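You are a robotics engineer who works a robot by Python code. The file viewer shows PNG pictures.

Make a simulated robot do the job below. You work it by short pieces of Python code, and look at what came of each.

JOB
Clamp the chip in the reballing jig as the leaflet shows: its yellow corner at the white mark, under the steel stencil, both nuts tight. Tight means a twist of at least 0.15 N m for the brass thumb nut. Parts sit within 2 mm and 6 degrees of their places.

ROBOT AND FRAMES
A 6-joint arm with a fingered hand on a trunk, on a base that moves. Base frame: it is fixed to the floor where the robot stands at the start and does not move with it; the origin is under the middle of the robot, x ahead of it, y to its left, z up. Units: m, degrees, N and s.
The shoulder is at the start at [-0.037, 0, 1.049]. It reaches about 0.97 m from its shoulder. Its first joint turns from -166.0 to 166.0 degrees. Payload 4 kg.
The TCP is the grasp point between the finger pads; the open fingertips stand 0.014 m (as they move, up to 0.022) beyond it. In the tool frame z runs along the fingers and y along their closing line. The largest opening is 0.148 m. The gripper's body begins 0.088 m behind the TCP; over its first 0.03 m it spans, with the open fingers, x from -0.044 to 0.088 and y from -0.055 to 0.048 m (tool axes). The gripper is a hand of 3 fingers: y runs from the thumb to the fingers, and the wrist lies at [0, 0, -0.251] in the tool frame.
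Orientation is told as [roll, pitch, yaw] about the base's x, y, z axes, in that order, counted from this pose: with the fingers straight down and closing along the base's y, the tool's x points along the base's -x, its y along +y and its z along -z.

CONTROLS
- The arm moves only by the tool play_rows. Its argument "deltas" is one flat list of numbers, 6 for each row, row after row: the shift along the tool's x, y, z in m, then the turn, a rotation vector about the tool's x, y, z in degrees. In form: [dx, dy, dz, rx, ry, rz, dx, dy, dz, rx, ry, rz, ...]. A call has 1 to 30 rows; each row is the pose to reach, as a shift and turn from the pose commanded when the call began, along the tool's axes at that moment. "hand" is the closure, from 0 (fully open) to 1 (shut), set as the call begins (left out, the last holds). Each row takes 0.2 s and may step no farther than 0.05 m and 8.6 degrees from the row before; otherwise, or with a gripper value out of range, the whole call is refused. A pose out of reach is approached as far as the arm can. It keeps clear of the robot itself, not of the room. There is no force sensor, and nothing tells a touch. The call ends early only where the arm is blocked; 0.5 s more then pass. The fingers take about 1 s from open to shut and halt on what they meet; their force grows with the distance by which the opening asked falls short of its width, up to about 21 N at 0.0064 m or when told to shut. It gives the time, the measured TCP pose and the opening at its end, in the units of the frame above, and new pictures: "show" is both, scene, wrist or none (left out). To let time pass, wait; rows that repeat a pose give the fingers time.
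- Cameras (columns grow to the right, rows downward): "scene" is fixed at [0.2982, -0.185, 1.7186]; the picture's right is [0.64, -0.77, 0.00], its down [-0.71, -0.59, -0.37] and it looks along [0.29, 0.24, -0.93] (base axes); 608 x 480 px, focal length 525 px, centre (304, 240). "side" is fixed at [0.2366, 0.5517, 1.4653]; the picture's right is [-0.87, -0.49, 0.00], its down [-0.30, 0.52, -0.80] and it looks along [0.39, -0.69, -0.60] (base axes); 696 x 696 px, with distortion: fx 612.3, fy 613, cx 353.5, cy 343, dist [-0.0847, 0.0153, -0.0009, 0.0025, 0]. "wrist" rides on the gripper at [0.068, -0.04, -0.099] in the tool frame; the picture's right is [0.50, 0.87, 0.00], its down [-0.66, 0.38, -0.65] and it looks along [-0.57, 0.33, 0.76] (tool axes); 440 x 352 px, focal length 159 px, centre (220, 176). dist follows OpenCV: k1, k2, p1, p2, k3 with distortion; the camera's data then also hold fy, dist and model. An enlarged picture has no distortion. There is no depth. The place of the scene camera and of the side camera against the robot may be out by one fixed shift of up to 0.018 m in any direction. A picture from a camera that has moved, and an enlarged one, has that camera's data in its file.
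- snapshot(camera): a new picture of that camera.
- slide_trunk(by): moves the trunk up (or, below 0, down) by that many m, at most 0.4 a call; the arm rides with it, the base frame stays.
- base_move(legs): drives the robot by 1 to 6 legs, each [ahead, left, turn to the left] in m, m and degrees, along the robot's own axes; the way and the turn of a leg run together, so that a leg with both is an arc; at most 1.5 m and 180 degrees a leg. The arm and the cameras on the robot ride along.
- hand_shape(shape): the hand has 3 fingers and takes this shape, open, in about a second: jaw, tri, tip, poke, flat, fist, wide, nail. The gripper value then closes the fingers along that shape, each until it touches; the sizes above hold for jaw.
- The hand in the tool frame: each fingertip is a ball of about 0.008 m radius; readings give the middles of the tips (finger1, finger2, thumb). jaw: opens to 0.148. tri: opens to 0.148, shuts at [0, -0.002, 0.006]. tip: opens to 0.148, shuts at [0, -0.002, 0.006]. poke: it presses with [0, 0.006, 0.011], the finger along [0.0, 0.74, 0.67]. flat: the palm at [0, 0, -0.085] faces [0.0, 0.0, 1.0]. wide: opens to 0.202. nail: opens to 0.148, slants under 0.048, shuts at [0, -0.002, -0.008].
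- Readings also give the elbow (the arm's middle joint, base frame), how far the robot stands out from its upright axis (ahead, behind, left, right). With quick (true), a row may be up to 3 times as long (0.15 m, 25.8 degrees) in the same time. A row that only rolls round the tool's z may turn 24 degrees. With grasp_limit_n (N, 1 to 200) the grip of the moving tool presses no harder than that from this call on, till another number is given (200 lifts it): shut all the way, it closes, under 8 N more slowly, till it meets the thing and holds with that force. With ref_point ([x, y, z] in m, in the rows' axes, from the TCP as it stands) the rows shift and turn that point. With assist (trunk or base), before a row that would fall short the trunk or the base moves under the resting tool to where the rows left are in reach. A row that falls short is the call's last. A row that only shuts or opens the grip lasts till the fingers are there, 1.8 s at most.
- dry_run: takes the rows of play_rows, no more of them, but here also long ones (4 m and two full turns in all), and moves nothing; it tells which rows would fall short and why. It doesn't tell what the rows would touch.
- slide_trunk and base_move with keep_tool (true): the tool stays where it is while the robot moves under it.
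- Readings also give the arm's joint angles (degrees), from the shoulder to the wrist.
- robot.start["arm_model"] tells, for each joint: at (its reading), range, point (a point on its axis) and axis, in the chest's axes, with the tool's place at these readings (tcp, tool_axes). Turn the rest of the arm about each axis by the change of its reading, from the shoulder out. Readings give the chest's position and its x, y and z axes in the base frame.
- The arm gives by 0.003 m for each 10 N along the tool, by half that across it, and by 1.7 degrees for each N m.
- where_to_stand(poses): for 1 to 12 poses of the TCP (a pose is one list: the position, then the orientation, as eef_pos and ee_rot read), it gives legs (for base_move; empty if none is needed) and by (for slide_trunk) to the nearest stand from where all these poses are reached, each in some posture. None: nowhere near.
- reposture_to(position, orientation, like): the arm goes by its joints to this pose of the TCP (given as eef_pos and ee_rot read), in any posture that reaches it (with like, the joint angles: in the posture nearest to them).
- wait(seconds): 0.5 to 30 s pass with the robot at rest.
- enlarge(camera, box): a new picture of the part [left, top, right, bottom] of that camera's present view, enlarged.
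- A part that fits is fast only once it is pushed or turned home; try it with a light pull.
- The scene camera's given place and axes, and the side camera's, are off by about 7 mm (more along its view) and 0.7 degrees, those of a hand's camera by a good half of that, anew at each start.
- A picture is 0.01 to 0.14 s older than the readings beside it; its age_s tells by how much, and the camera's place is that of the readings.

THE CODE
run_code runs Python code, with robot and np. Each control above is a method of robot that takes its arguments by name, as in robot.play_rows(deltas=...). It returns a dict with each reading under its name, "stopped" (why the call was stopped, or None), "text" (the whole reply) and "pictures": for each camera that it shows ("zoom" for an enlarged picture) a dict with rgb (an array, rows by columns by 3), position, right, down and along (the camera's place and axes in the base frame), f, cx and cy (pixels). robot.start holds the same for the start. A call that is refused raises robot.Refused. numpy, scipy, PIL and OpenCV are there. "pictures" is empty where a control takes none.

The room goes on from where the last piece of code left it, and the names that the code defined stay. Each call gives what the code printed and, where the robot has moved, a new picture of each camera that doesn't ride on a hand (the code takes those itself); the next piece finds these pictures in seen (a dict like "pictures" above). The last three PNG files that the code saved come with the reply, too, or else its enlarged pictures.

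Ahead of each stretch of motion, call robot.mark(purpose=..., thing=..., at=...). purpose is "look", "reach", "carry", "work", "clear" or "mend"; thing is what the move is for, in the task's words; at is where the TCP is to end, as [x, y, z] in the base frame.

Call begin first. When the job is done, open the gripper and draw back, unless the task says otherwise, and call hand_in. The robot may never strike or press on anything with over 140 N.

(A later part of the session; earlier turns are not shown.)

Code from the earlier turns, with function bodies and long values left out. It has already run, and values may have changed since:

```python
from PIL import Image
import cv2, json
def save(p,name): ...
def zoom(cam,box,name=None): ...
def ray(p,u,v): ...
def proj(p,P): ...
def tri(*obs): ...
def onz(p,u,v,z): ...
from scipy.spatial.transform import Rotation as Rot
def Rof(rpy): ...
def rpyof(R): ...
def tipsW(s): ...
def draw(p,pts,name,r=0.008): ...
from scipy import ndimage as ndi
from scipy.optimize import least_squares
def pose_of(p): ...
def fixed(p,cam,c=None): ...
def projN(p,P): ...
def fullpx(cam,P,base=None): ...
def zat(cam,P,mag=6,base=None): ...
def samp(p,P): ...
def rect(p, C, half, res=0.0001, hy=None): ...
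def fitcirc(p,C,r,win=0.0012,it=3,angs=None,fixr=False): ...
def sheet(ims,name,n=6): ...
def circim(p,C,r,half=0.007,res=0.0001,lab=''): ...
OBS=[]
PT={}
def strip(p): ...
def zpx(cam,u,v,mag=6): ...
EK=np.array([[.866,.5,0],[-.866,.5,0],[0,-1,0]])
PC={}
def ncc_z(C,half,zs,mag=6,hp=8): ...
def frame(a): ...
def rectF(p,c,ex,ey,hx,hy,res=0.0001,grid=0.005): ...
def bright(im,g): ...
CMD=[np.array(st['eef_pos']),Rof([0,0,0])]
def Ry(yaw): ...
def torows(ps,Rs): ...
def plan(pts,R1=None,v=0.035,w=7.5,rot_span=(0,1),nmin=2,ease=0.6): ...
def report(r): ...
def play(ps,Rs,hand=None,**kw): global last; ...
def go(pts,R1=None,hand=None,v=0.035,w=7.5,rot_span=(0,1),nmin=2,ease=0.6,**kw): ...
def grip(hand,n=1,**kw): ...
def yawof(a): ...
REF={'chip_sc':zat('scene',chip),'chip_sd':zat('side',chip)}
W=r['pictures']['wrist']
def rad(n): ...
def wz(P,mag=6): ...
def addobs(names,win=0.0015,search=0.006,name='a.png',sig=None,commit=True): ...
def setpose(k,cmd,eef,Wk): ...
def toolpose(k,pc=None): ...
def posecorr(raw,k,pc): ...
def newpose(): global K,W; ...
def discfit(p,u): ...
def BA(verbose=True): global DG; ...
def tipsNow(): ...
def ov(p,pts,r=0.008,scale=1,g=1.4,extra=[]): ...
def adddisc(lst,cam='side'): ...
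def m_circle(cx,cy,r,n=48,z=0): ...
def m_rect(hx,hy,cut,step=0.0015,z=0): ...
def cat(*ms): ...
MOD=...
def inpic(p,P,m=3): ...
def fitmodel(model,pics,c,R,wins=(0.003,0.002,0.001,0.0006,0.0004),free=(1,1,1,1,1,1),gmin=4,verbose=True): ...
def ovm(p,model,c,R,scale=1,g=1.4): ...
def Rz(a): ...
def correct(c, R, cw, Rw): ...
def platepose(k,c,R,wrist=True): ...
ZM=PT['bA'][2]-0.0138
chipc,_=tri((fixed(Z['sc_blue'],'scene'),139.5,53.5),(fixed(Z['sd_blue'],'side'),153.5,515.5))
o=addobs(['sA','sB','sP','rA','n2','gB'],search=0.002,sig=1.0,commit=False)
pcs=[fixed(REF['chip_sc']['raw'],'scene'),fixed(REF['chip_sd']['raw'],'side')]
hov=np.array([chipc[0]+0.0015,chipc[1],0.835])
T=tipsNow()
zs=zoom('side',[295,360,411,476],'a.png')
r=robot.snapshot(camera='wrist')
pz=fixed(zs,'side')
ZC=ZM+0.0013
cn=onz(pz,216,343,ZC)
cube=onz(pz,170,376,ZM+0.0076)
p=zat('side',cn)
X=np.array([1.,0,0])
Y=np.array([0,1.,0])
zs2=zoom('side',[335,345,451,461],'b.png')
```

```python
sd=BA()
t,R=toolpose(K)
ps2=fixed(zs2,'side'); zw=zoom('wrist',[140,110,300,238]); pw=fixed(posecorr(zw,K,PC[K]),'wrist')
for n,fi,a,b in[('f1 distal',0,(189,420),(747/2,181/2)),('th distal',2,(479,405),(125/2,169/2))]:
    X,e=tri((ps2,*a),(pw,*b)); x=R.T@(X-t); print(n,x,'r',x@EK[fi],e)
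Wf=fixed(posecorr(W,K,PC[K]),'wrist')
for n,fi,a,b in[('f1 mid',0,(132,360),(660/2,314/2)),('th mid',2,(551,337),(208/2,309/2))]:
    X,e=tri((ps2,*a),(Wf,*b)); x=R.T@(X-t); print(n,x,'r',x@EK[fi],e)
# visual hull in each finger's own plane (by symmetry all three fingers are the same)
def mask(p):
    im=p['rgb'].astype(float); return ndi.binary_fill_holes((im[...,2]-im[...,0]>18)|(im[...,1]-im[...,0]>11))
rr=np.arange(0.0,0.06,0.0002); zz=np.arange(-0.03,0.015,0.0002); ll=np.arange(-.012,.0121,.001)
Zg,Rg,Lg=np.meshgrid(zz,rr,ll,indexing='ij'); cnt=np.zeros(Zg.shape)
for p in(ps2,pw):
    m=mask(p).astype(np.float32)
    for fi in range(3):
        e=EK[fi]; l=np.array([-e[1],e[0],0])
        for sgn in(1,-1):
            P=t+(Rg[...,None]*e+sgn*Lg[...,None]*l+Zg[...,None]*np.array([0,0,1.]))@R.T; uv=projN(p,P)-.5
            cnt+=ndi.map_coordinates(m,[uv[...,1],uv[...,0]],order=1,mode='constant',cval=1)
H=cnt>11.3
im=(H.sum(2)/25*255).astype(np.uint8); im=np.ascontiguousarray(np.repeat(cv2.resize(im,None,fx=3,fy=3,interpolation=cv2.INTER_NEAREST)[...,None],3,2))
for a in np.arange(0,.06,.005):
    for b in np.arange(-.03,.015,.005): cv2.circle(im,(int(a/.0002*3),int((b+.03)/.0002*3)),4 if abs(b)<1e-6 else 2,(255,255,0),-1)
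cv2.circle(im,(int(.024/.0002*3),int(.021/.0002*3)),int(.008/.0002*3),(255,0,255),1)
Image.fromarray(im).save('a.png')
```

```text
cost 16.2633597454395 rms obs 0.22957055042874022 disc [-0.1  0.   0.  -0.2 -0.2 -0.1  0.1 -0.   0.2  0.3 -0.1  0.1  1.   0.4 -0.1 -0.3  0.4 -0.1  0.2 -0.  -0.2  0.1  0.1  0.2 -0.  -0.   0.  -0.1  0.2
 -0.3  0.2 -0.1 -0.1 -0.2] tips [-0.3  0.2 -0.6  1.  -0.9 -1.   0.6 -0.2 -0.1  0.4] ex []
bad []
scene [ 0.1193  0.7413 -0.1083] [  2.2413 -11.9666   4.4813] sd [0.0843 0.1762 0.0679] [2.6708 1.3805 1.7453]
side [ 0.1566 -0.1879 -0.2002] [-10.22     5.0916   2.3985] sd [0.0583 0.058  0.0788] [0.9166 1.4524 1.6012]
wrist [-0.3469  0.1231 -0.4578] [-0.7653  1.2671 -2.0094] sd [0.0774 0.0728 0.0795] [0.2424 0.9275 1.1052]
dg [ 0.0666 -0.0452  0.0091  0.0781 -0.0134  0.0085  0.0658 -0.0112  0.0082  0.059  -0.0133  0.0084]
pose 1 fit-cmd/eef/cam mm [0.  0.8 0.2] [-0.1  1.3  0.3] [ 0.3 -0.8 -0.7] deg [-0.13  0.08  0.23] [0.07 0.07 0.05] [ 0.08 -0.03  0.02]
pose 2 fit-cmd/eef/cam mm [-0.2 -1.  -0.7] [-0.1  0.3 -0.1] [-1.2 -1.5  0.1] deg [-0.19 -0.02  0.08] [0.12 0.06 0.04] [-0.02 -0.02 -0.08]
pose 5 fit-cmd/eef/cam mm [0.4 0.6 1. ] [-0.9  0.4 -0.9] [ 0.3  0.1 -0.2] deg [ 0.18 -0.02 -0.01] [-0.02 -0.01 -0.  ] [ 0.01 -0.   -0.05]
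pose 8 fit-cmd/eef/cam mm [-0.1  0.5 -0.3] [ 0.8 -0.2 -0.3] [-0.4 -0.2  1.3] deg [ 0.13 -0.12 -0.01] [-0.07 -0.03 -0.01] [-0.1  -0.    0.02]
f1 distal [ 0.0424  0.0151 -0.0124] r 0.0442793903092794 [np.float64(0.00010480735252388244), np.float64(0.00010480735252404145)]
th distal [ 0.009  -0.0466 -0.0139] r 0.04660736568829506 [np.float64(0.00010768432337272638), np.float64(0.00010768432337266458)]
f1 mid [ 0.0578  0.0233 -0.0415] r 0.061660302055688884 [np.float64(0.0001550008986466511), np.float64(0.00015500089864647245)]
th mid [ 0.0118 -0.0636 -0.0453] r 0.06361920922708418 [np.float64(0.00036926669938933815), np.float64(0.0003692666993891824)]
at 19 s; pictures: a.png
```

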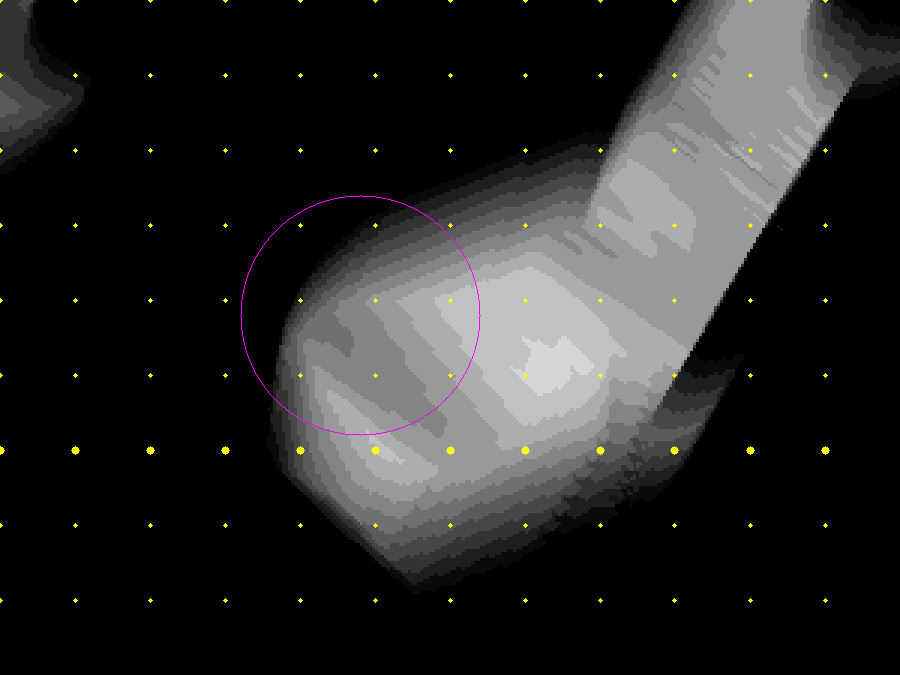

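```python
ZM=PT['bA'][2]-0.0138; ZC=ZM+0.00125
cn=onz(fixed(zs,'side'),216,343,ZC)
cC,RC=fitmodel(MOD['c'],[zat('side',cn)],cn,Rz(7.3),wins=(.0007,.0005,.0004),free=(0,0,1,1,1,0))
cube=onz(fixed(zs,'side'),170,376,ZM+0.0076); print(ZM,cC,cube)
hov=np.array([cC[0]-0.002,cC[1]-0.0012,ZM+0.022])
robot.mark(purpose='reach',thing='chip',at=[float(hov[0]),float(hov[1]),float(ZM+.004)])
r=go([[0.57,-0.042,0.841],[0.607,-0.026,0.834],hov],Ry(-150+12.0),v=0.02,rot_span=(0.1,0.95),hand=1-0.030/0.148)
newpose(); T=tipsNow()
Image.fromarray(ov(zat('side',hov,6),T)).save('b.png')
Image.fromarray(ov(wz(hov,2),T,scale=2)).save('c.png')
```

```text
fit [ 0.6171 -0.0205  0.8002] rpy [0.   0.   7.35] med res [(84, np.float64(0.082))]
0.7989133525333669 [ 0.6171 -0.0205  0.8002] [0.6175 0.001  0.8065]
t 21.4 pos [0.6167, -0.0227, 0.8211] rot [0.2, -0.2, -137.8] w 0.0299 stopped None | meas-cmd mm [ 1.5713 -1.0139  0.1866] deg [-0.28  0.01  0.2 ]
   tips [[0.0197, 0.0108, -0.0079], [-0.0202, 0.0103, -0.0082], [-0.0009, -0.0226, -0.0081]] j [1.8, 47.6, 0.0, 62.9, 0.1, 59.2, 45.9]
at 21 s; pictures: scene, side, b.png, c.png
```

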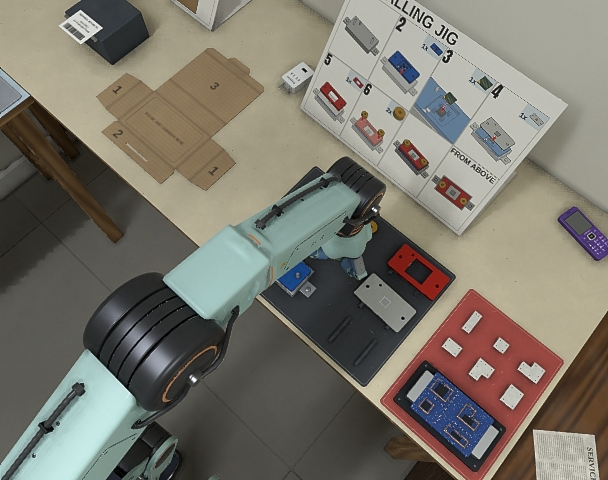

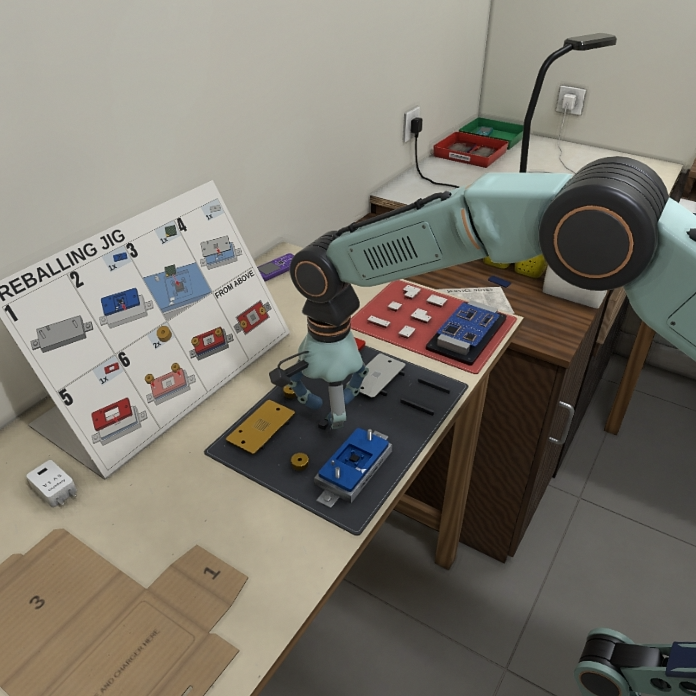

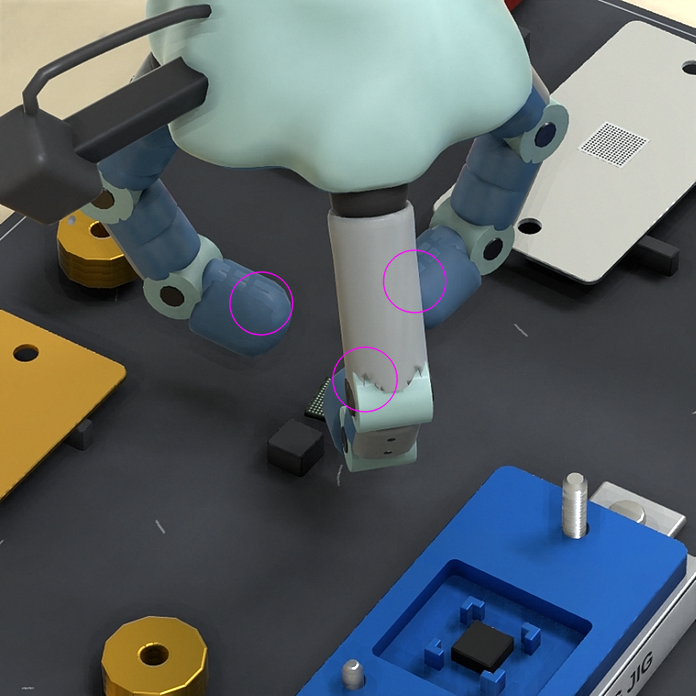

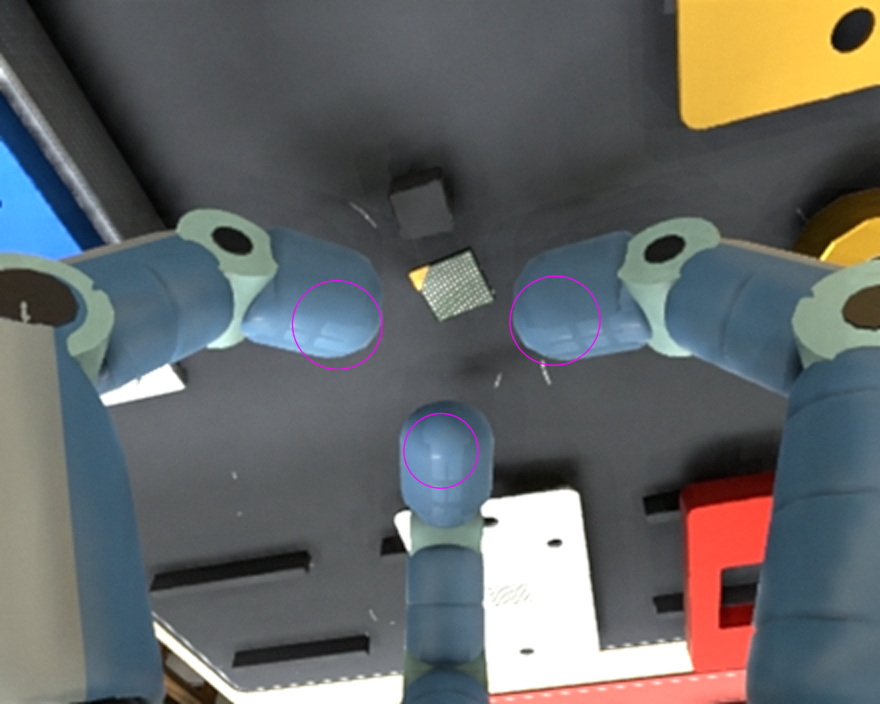

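```python
o=addobs(['gB','sP','sB','rA','rB'],search=0.002,sig=1.0)
sd=BA()
ZM=PT['bA'][2]-0.0138; ZC=ZM+0.00125
cn=onz(fixed(zs,'side'),216,343,ZC)
pc_=wz(cn); cC,RC=fitmodel(MOD['c'],[pc_],cn,Rz(7.3),wins=(.001,.0006,.0004),free=(0,0,1,1,1,0))
t,R=toolpose(K); print('tool',t,rpyof(R),'above mat',t[2]-ZM,'chip-tool',(cC-t)*1e3,'side est',cn)
sheet([bright(rectF(pc_,cC,RC[:,0],RC[:,1],.012,.012,0.00004,grid=.0073),1.5)],'b.png',1)
Image.fromarray(ovm(pc_,MOD['c'],cC,RC,2)).save('c.png')
```

```text
gB [ 0.7174 -0.8356  0.    ] 3.35 0.011
sP [ 0.1147 -1.7027  0.    ] 2.76 0.033
sB [-0.1739 -2.0158  0.    ] 3.25 0.041
rA [-1.4384  1.3055  0.    ] 3.29 0.17
rB [-3.4906  1.8166  0.    ] 3.29 0.119
cost 67.63779933323232 rms obs 1.300934360467645 disc [-0.3 -0.1  0.1 -0.2  0.1 -0.   0.1 -0.1 -0.   0.3 -0.1  0.2  1.1  0.6  0.1 -0.2  0.4 -0.1  0.1  0.2 -0.1  0.2  0.2  0.2  0.1  0.1  0.1 -0.1  0.1
 -0.3  0.2 -0.1 -0.1 -0.3] tips [-0.3  0.2 -0.6  1.  -0.9 -1.   0.7 -0.2 -0.1  0.4] ex []
bad [('sP', 'wrist', 11, array([-1.7, -2.9])), ('sB', 'wrist', 11, array([-2. , -2.6])), ('rA', 'wrist', 11, array([6.5, 3.1])), ('rB', 'wrist', 11, array([12.1,  0.6]))]
scene [ 0.1726  0.7597 -0.0302] [  2.2152 -11.2161   4.144 ] sd [0.0796 0.1543 0.0683] [2.4216 1.3392 1.7256]
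side [ 0.1085 -0.1469 -0.1486] [-10.8857   4.133    1.8856] sd [0.057  0.0602 0.0746] [0.9788 1.4318 1.5072]
wrist [-0.3517  0.1993 -0.3978] [-0.9967  1.2392 -2.0695] sd [0.0756 0.0728 0.0783] [0.2378 0.9282 1.0981]
dg [ 0.0666 -0.0452  0.0091  0.0782 -0.0133  0.0084  0.0658 -0.0112  0.0082  0.0591 -0.0133  0.0084]
pose 2 fit-cmd/eef/cam mm [-0.1 -1.2 -0.7] [-0.1  0.2 -0.2] [-1.1 -1.6  0. ] deg [-0.18 -0.01  0.04] [0.13 0.07 0.01] [-0.   -0.01 -0.12]
pose 5 fit-cmd/eef/cam mm [0.4 0.6 1. ] [-0.9  0.4 -0.8] [ 0.3  0.1 -0.1] deg [ 0.17 -0.02 -0.01] [-0.03 -0.01 -0.01] [ 0.   -0.   -0.06]
pose 8 fit-cmd/eef/cam mm [-0.1  0.4 -0.3] [ 0.8 -0.4 -0.3] [-0.4 -0.3  1.3] deg [ 0.12 -0.09 -0.02] [-0.09 -0.01 -0.02] [-0.12  0.02  0.01]
pose 11 fit-cmd/eef/cam mm [ 0.9  0.3 -0.5] [-0.6  1.3 -0.6] [-0.9 -0.5  0.6] deg [-0.21 -0.17  0.35] [ 0.07 -0.19  0.15] [-0.01 -0.26  0.1 ]
fit [ 0.6173 -0.0209  0.8001] rpy [0.   0.   7.97] med res [(84, np.float64(0.072))]
tool [ 0.6161 -0.0214  0.8205] [   0.2726   -0.0111 -137.6512] above mat 0.021602636119993135 chip-tool [  1.218    0.5135 -20.3526] side est [ 0.6175 -0.0208  0.8001]
at 21 s; pictures: a.png, b.png, c.png
```

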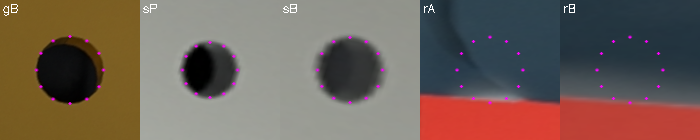

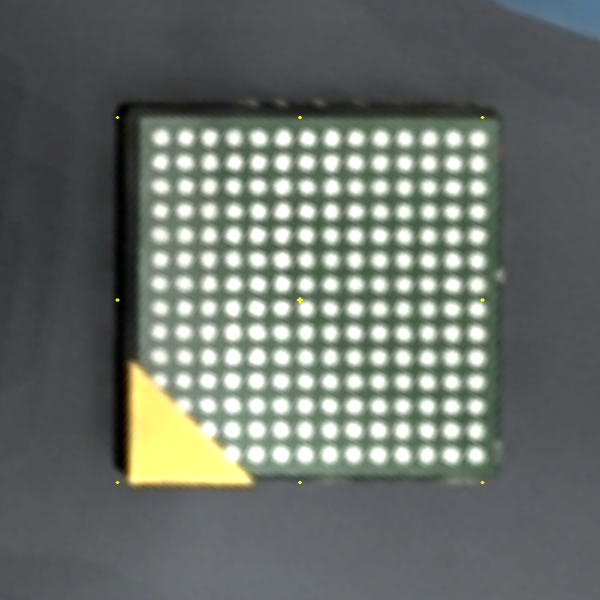

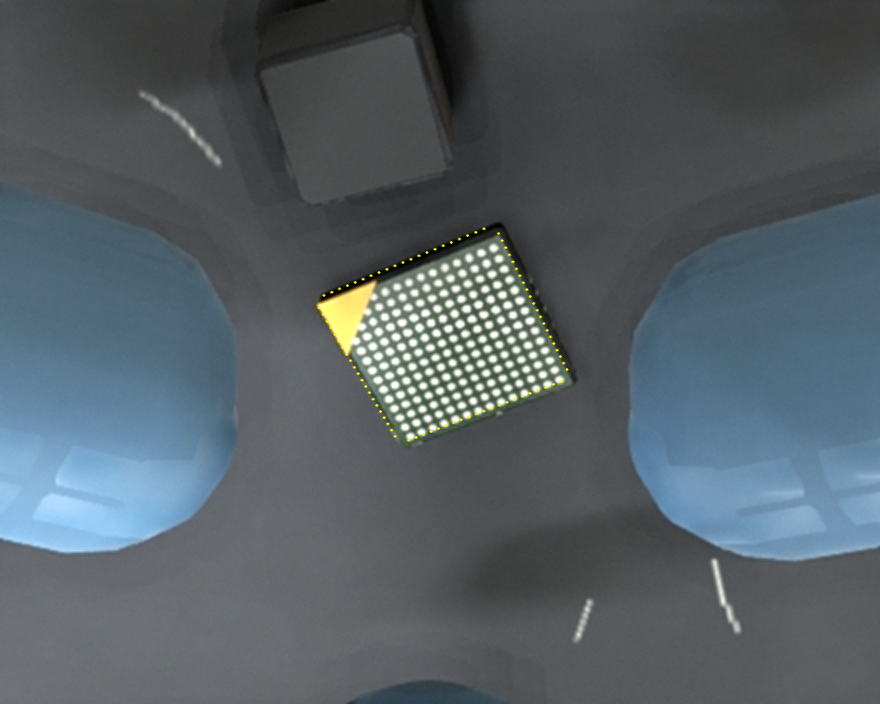

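```python
OBS[:]=[o for o in OBS if not(o['pose']==11 and o['n'] in('rA','rB'))]
sd=BA()
ZM=PT['bA'][2]-0.0138; ZC=ZM+0.00125
PITCH=0.000975
GI=np.array([[(i-6.5),(j-6.5),0] for i in range(14) for j in range(14) if (i+(13-j))>3])
def chipfit(p,c,R,free=(0,0,1,1,1,0),coarse=0.003,yaws=(0,),pitchfree=False,name=None):
    c=np.array(c,float); res=0.00004; h=0.0075+coarse; best=None
    for dy in yaws:
        Rr=R@Rz(dy); im=rectF(p,c,Rr[:,0],Rr[:,1],h,h,res,grid=0).astype(np.float32)
        g=im.min(2); g=ndi.gaussian_filter(g,4)-ndi.gaussian_filter(g,12); yel=np.clip(im[...,0]-im[...,2]-40,0,60)/60
        m=int(0.0075/res); T=np.zeros((2*m,2*m),np.float32); Ty=T.copy()
        for a,b,_ in GI: T[int(m-a*PITCH/res),int(m-b*PITCH/res)]=1
        T=ndi.gaussian_filter(T,4)-ndi.gaussian_filter(T,12)
        s=cv2.matchTemplate(g,T,cv2.TM_CCORR_NORMED); i,j=np.unravel_index(s.argmax(),s.shape)
        if best is None or s.max()>best[0]: best=(s.max(),c+Rr[:,0]*(h-(i+m)*res)+Rr[:,1]*(h-(j+m)*res),Rr)
    sc,c,R=best; fr=np.array(free,bool); pit=PITCH
    g=ndi.gaussian_filter(p['rgb'].astype(np.float32).min(2),0.9)
    for it in range(3):
        P=c+(GI*pit)@R.T; uv=projN(p,P); obs=[];keep=[]
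        o_=np.linspace(-.00045,.00045,11); A,B=np.meshgrid(o_,o_); msk=np.hypot(A,B)<=.00046; off=A[msk][:,None]*R[:,0]+B[msk][:,None]*R[:,1]
        for k in range(len(P)):
            q=projN(p,P[k]+off); v=ndi.map_coordinates(g,[q[:,1]-.5,q[:,0]-.5],order=1); w=np.clip(v-(v.min()+v.max())/2,0,None)
            if v.max()-v.min()>30: obs.append((q*w[:,None]).sum(0)/w.sum()); keep.append(k)
        obs=np.array(obs)
        def un(x):
            y=np.zeros(6); y[fr]=x[:fr.sum()]; return c+y[3:],Rot.from_rotvec(y[:3]).as_matrix()@R,pit*(1+x[-1] if pitchfree else 1)
        s=least_squares(lambda x:(projN(p,un(x)[0]+(GI[keep]*un(x)[2])@un(x)[1].T)-obs).ravel(),np.zeros(fr.sum()+pitchfree),loss='cauchy',f_scale=.3,x_scale=1e-3)
        c,R,pit=un(s.x)
    print('chip',c,'rpy',Rot.from_matrix(R).as_euler('xyz',degrees=True).round(2),'pitch',round(pit*1e3,4),'n',len(keep),'res',round(np.median(np.abs(s.fun)),3),'score',round(sc,2))
    if name:
        im=ovm(p,cat(MOD['c'],(GI*pit,GI)),c,R,2); Image.fromarray(im).save(name)
    return c,R,pit
pc_=wz(cn); cC,RC,pit=chipfit(pc_,[cC[0],cC[1],ZC],Rz(7.4),pitchfree=True,name='c.png')
chipfit(zat('side',cC),cC,RC,pitchfree=True,coarse=.001)
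chipfit(pc_,cC,RC,free=(1,1,1,1,1,1))
t,R=toolpose(K); print('tool',t,rpyof(R),'above mat',t[2]-ZM,'chip-tool',(cC-t)*1e3, 'cmd',CMD[0])
```

```text
cost 18.106568419313945 rms obs 0.23230957580179196 disc [-0.1 -0.  -0.  -0.1 -0.2 -0.   0.1  0.1  0.1  0.1 -0.   0.1  1.1  0.5 -0.1 -0.2  0.5 -0.2  0.1  0.  -0.2  0.1  0.1  0.2  0.   0.   0.  -0.   0.1
 -0.3  0.2 -0.  -0.1 -0.2] tips [-0.3  0.2 -0.6  1.  -0.9 -1.   0.6 -0.2 -0.1  0.4] ex []
bad []
scene [ 0.1385  0.7909 -0.0904] [  1.6186 -11.6592   4.3579] sd [0.0767 0.1544 0.0655] [2.4235 1.2953 1.6865]
side [ 0.1694 -0.1805 -0.166 ] [-10.2515   5.0737   2.4077] sd [0.0557 0.057  0.072 ] [0.9216 1.4139 1.4623]
wrist [-0.3637  0.1176 -0.4429] [-0.7861  1.2377 -1.9758] sd [0.073  0.0708 0.0781] [0.2355 0.9237 1.0905]
dg [ 0.0666 -0.0452  0.0091  0.0781 -0.0134  0.0085  0.0658 -0.0112  0.0082  0.059  -0.0133  0.0084]
pose 2 fit-cmd/eef/cam mm [-0.2 -1.2 -0.6] [-0.1  0.2 -0. ] [-1.2 -1.6  0.2] deg [-0.18 -0.03  0.07] [0.12 0.05 0.03] [-0.01 -0.03 -0.09]
pose 5 fit-cmd/eef/cam mm [0.5 0.6 1.1] [-0.8  0.3 -0.8] [ 0.4  0.  -0.1] deg [ 0.17 -0.04 -0.01] [-0.03 -0.03 -0.01] [ 0.01 -0.03 -0.06]
pose 8 fit-cmd/eef/cam mm [-0.   0.4 -0.2] [ 0.8 -0.3 -0.2] [-0.4 -0.3  1.4] deg [ 0.12 -0.13 -0.02] [-0.09 -0.04 -0.02] [-0.11 -0.02  0.01]
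pose 11 fit-cmd/eef/cam mm [ 1.   0.2 -0.8] [-0.6  1.2 -1. ] [-0.9 -0.6  0.2] deg [-0.13  0.05  0.18] [ 0.16  0.04 -0.02] [ 0.07 -0.04 -0.07]
chip [ 0.6175 -0.0214  0.8003] rpy [0.   0.   7.54] pitch 0.9691 n 186 res 0.034 score 0.86
chip [ 0.6169 -0.0217  0.8003] rpy [0.  0.  7.3] pitch 0.9815 n 37 res 0.104 score 0.24
chip [ 0.6174 -0.0218  0.7996] rpy [ 0.07 -0.02  7.54] pitch 0.975 n 186 res 0.034 score 0.86
tool [ 0.6161 -0.0215  0.8201] [   0.061    -0.1215 -137.8164] above mat 0.021085160661932 chip-tool [  1.4431   0.108  -19.8352] cmd [ 0.6151 -0.0217  0.8209]
at 21 s; pictures: c.png
```

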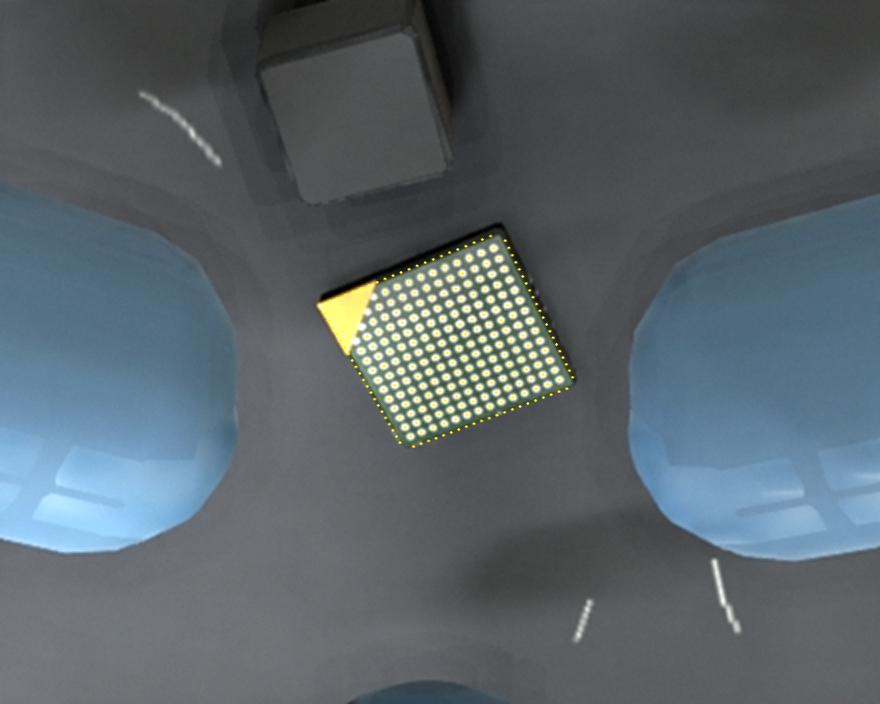

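```python
PITCH=pit
def handfromchip(name='c.png'):
    # the chip lies still on the mat: where is the hand against it?
    t,R=toolpose(K); c,Rr,_=chipfit(wz(cC),cC,RC,free=(1,1,1,1,1,1),name=name)
    print('chip-tool mm',(c-t)*1e3,' tcp above mat',round((t[2]-c[2]+.00125)*1e3,2),'cmd above mat',round((CMD[0][2]-ZM)*1e3,2)); return c,Rr
p=CMD[0]+[-0.0005,-0.0008,-0.018]
r=go([p],v=0.006,ease=0.9)
newpose(); handfromchip(); T=tipsNow()
Image.fromarray(ov(zat('side',cC+[0,0,.01],6),T)).save('a.png')
Image.fromarray(ov(wz(cC,3),T,scale=2)).save('b.png')
```

```text
t 22.7 pos [0.6134, -0.0224, 0.8044] rot [0.2, -0.1, -137.8] w 0.0299 stopped None | meas-cmd mm [-1.2287  0.0861  1.4866] deg [-0.22 -0.06  0.2 ]
   tips [[0.0197, 0.0108, -0.0079], [-0.0202, 0.0103, -0.0082], [-0.0009, -0.0226, -0.0081]] j [1.9, 48.7, 0.0, 63.6, 0.1, 57.4, 45.8]
chip [ 0.6174 -0.0216  0.8   ] rpy [ 0.02 -0.04  7.5 ] pitch 0.9691 n 186 res 0.056 score 0.87
chip-tool mm [ 2.9775  0.5867 -3.743 ]  tcp above mat 4.99 cmd above mat 3.89
at 23 s; pictures: scene, side, c.png, a.png, b.png
```

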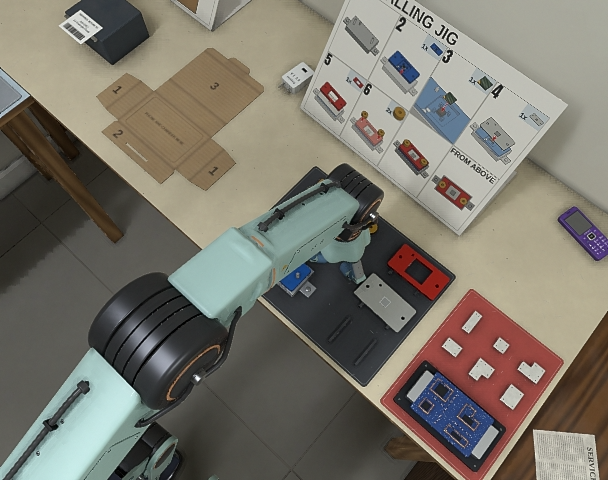

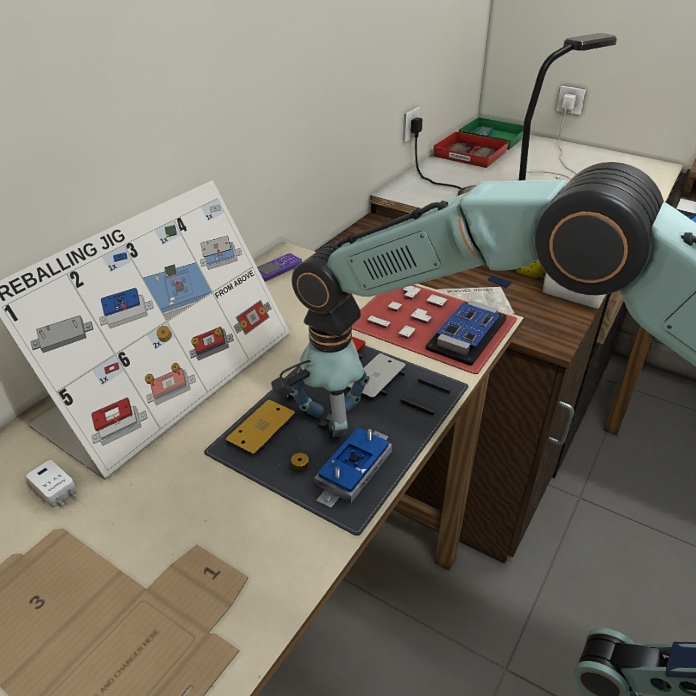

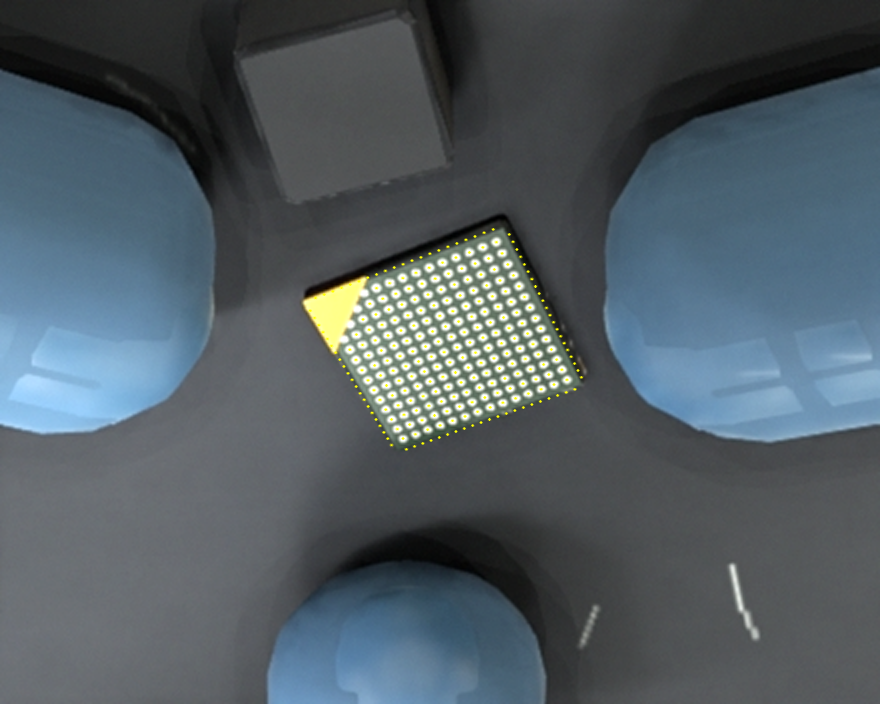

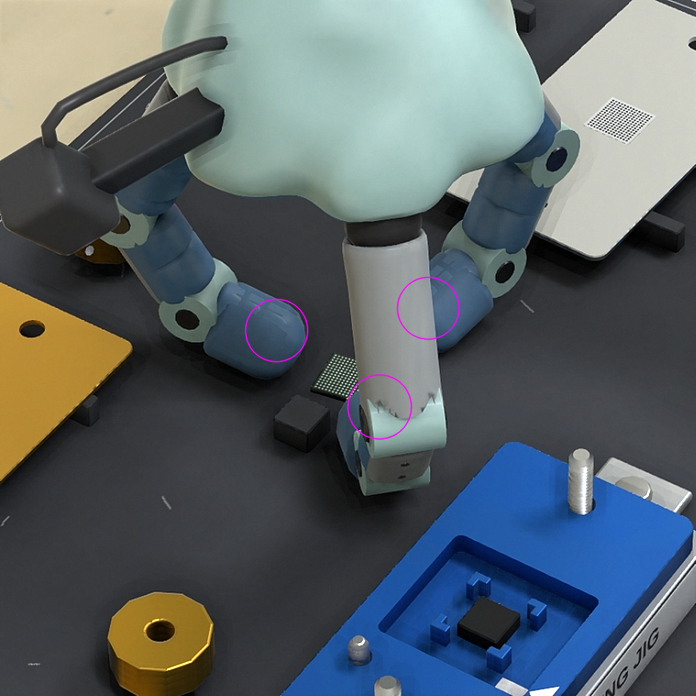

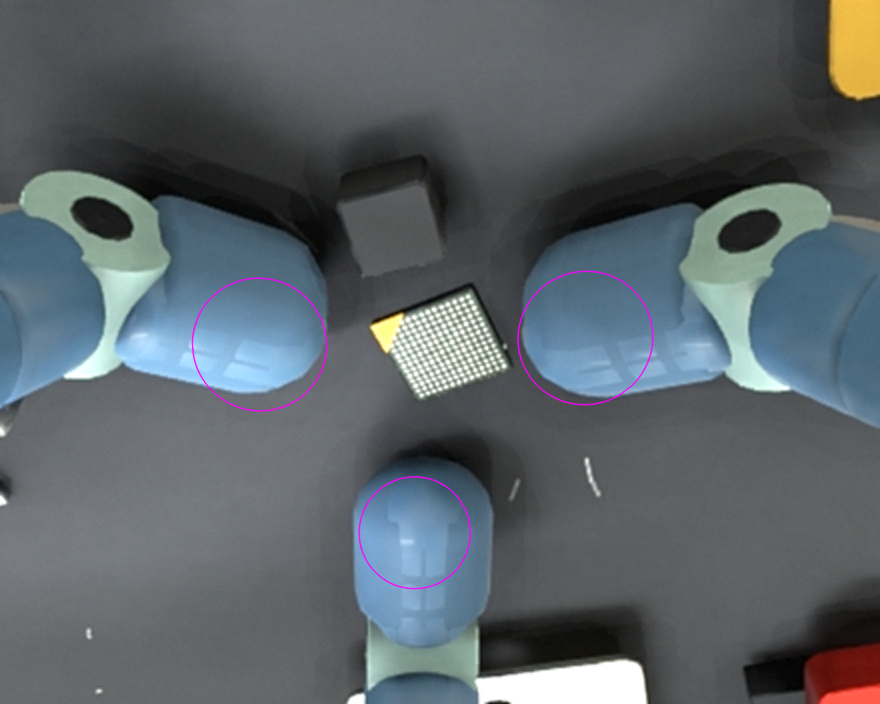

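```python
r=grip(1.0,grasp_limit_n=5)
newpose(); T=tipsNow()
Image.fromarray(ov(zat('side',cC+[0,0,.01],6),T)).save('a.png')
Image.fromarray(ov(wz(cC,3),T,scale=2)).save('b.png')
t,R=toolpose(K)
c_,R_,_=chipfit(wz(cC),cC,RC,free=(1,1,1,1,1,1),name='c.png',yaws=range(-12,13,3),coarse=.005)
print((c_-t)*1e3)
```

```text
t 24.4 pos [0.6134, -0.0224, 0.8046] rot [0.2, -0.1, -137.8] w 0.0 stopped None | meas-cmd mm [-1.2287  0.0861  1.6866] deg [-0.22 -0.06  0.2 ]
   tips [[0.0055, 0.0033, -0.0076], [-0.0071, 0.0033, -0.0071], [-0.0002, -0.0081, -0.0079]] j [1.9, 48.6, 0.0, 63.6, 0.1, 57.4, 45.8]
Traceback (most recent call last):
  File "code36", line 7, in <module>
    c_,R_,_=chipfit(wz(cC),cC,RC,free=(1,1,1,1,1,1),name='c.png',yaws=range(-12,13,3),coarse=.005)
            ~~~~~~~^^^^^^^^^^^^^^^^^^^^^^^^^^^^^^^^^^^^^^^^^^^^^^^^^^^^^^^^^^^^^^^^^^^^^^^^^^^^^^^
  File "code34", line 28, in chipfit
    s=least_squares(lambda x:(projN(p,un(x)[0]+(GI[keep]*un(x)[2])@un(x)[1].T)-obs).ravel(),np.zeros(fr.sum()+pitchfree),loss='cauchy',f_scale=.3,x_scale=1e-3)
  File "code34", line 28, in <lambda>
    s=least_squares(lambda x:(projN(p,un(x)[0]+(GI[keep]*un(x)[2])@un(x)[1].T)-obs).ravel(),np.zeros(fr.sum()+pitchfree),loss='cauchy',f_scale=.3,x_scale=1e-3)
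                              ~~~~~~~~~~~~~~~~~~~~~~~~~~~~~~~~~~~~~~~~~~~~~~~~^~~~
ValueError: operands could not be broadcast together with shapes (0,2) (0,)
at 24 s; pictures: scene, side, a.png, b.png
```

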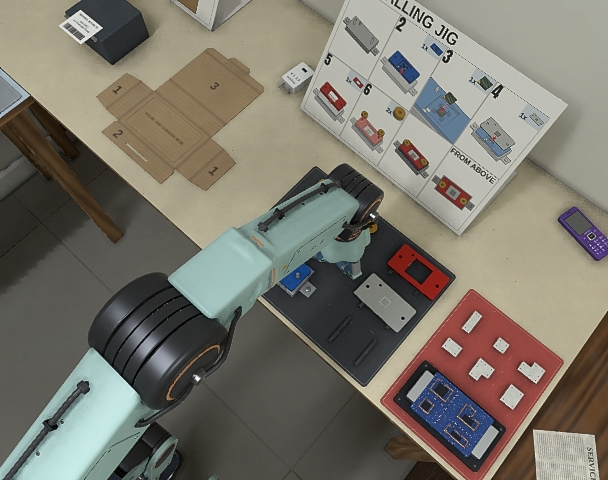

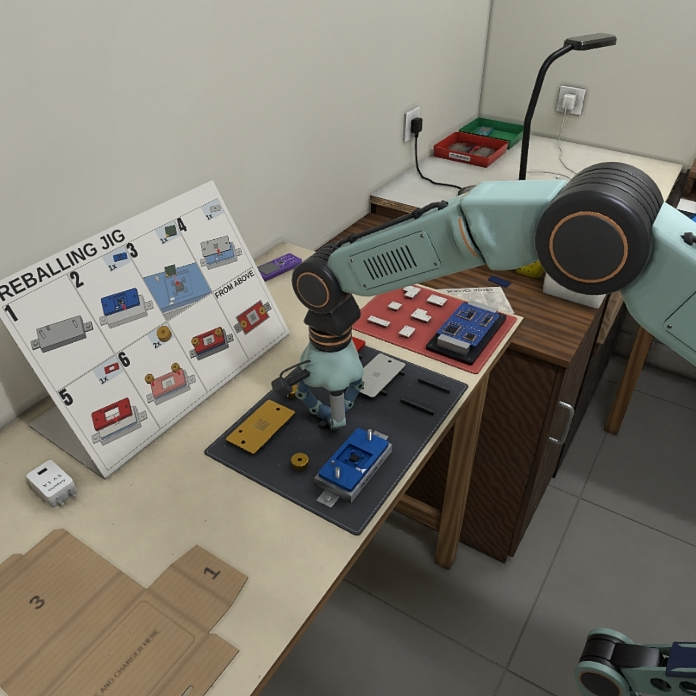

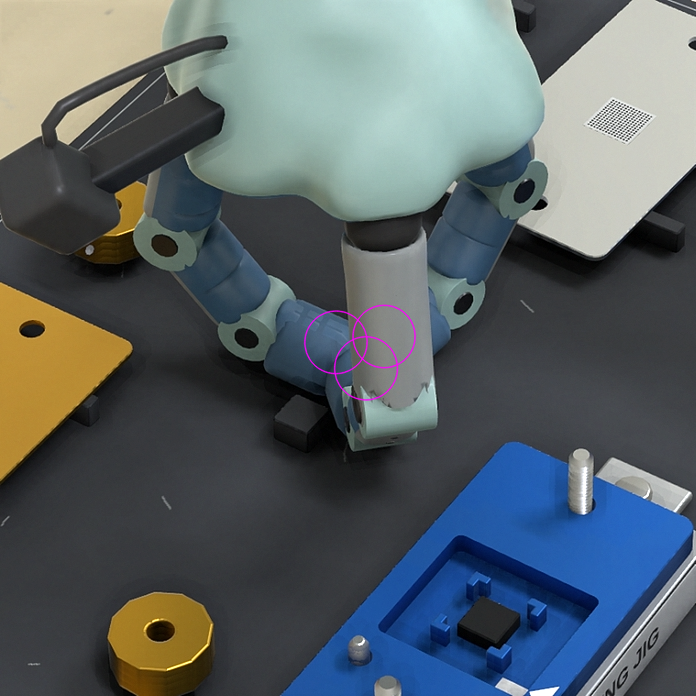

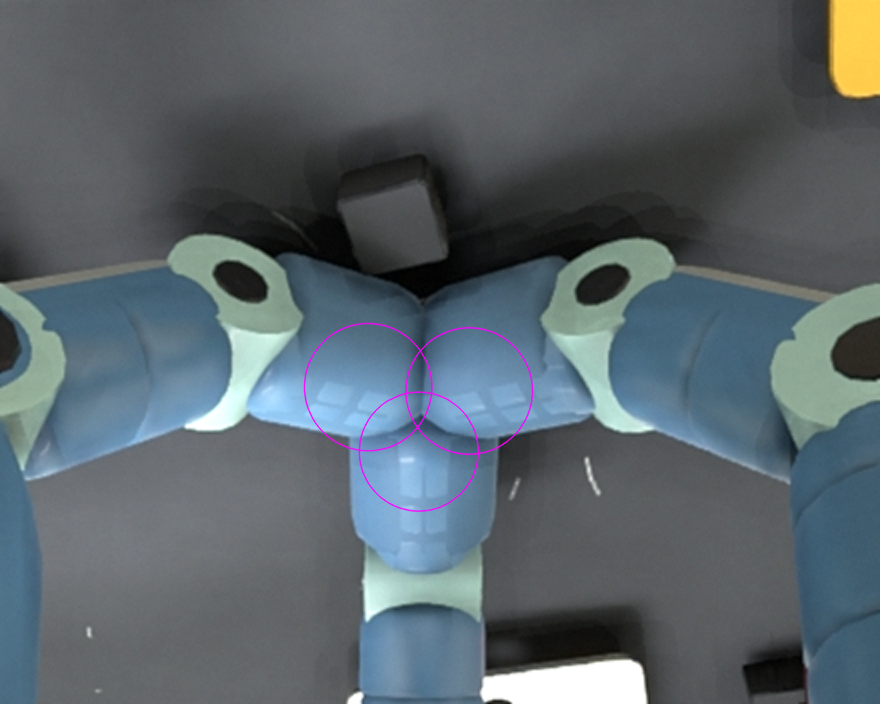

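```python
robot.mark(purpose='mend',thing='chip',at=[float(CMD[0][0]),float(CMD[0][1]),float(ZM)])
r=grip(1-0.030/0.148)
newpose(); T=tipsNow()
Image.fromarray(ov(wz(cC,3),T,scale=2)).save('b.png')
c_,R_=handfromchip()
```

```text
t 25.5 pos [0.6133, -0.0224, 0.8046] rot [0.2, -0.1, -137.8] w 0.0289 stopped None | meas-cmd mm [-1.3287  0.0861  1.6866] deg [-0.22 -0.06  0.2 ]
   tips [[0.0203, 0.011, -0.0083], [-0.0201, 0.0114, -0.0083], [-0.0005, -0.0228, -0.0084]] j [1.9, 48.7, 0.0, 63.6, 0.1, 57.4, 45.8]
chip [ 0.6174 -0.0216  0.7999] rpy [ 0.01 -0.06  7.51] pitch 0.9691 n 186 res 0.049 score 0.87
chip-tool mm [ 3.0353  0.5987 -3.9064]  tcp above mat 5.16 cmd above mat 3.89
at 26 s; pictures: scene, side, b.png, c.png
```

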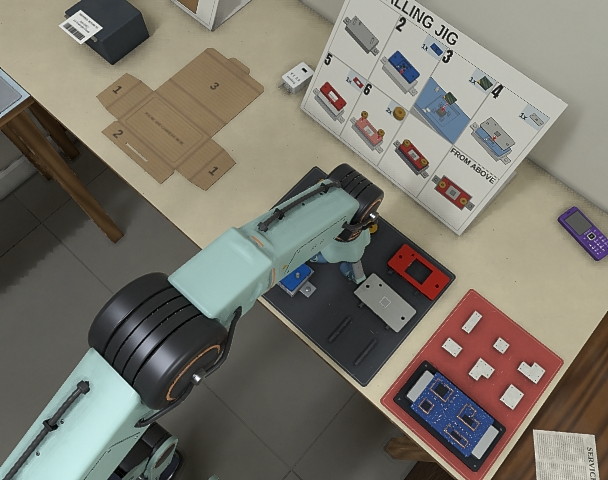

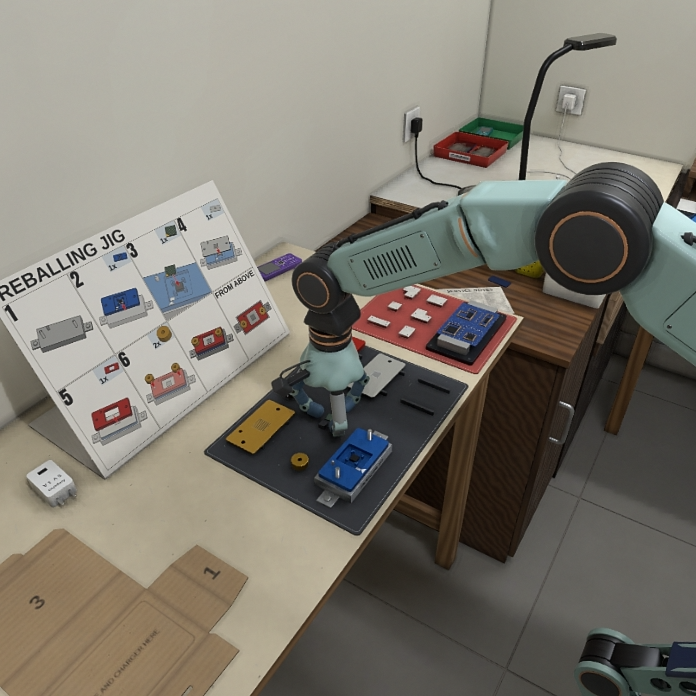

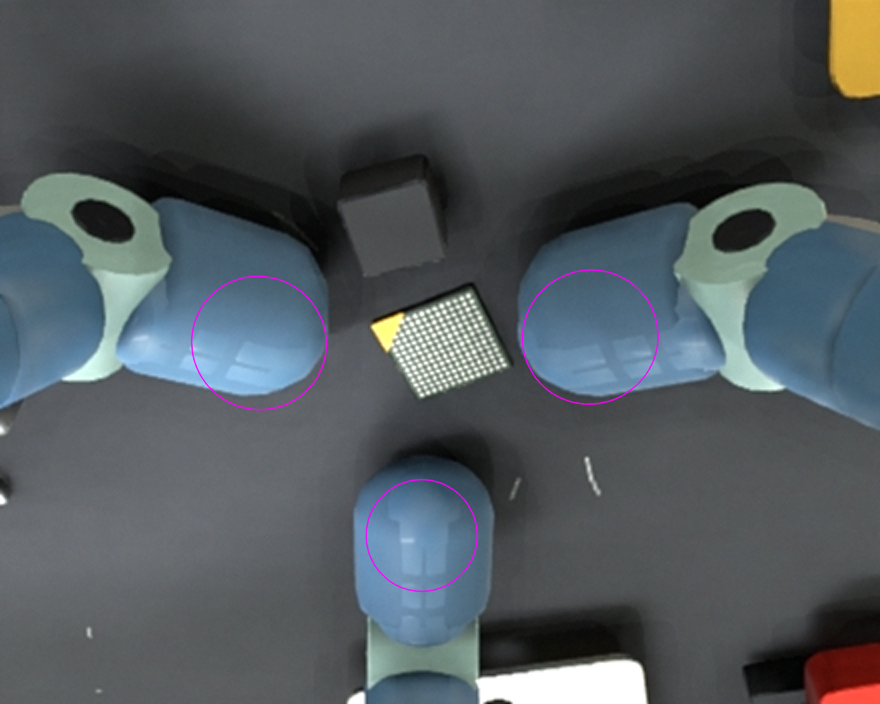

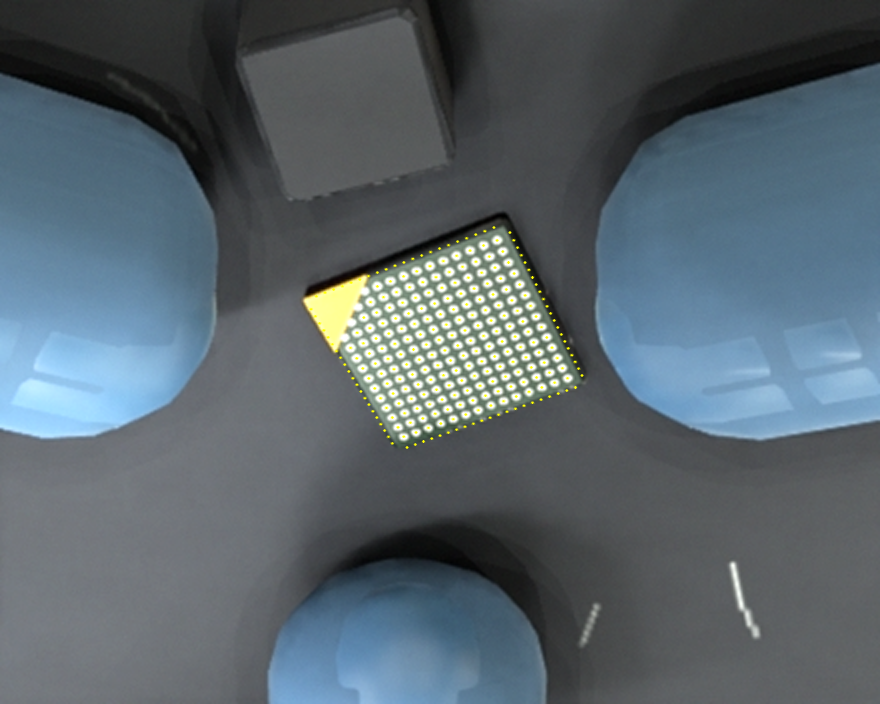

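```python
robot.mark(purpose='reach',thing='chip',at=[float(CMD[0][0]),float(CMD[0][1]),float(ZM)])
r=go([CMD[0]+[0.001,0,-0.004]],nmin=2)
newpose(); T=tipsNow()
Image.fromarray(ov(wz(cC,3),T,scale=2)).save('b.png')
c_,R_=handfromchip()
Image.fromarray(ov(zat('side',cC+[0,0,.01],6),T,g=2)).save('a.png')
```

```text
t 26.1 pos [0.6158, -0.0238, 0.8015] rot [0.2, -0.1, -137.8] w 0.029 stopped None | meas-cmd mm [ 0.1713 -1.3139  2.5866] deg [-0.22 -0.06  0.2 ]
   tips [[0.0185, 0.0113, -0.0089], [-0.0201, 0.0114, -0.0083], [-0.0005, -0.0228, -0.0084]] j [1.9, 49.2, 0.0, 63.1, 0.1, 57.4, 45.8]
chip [ 0.6173 -0.0218  0.7993] rpy [-0.02 -0.02  7.49] pitch 0.9691 n 186 res 0.055 score 0.85
chip-tool mm [ 1.5339  1.0776 -1.1792]  tcp above mat 2.43 cmd above mat -0.11
at 26 s; pictures: scene, side, b.png, c.png, a.png
```

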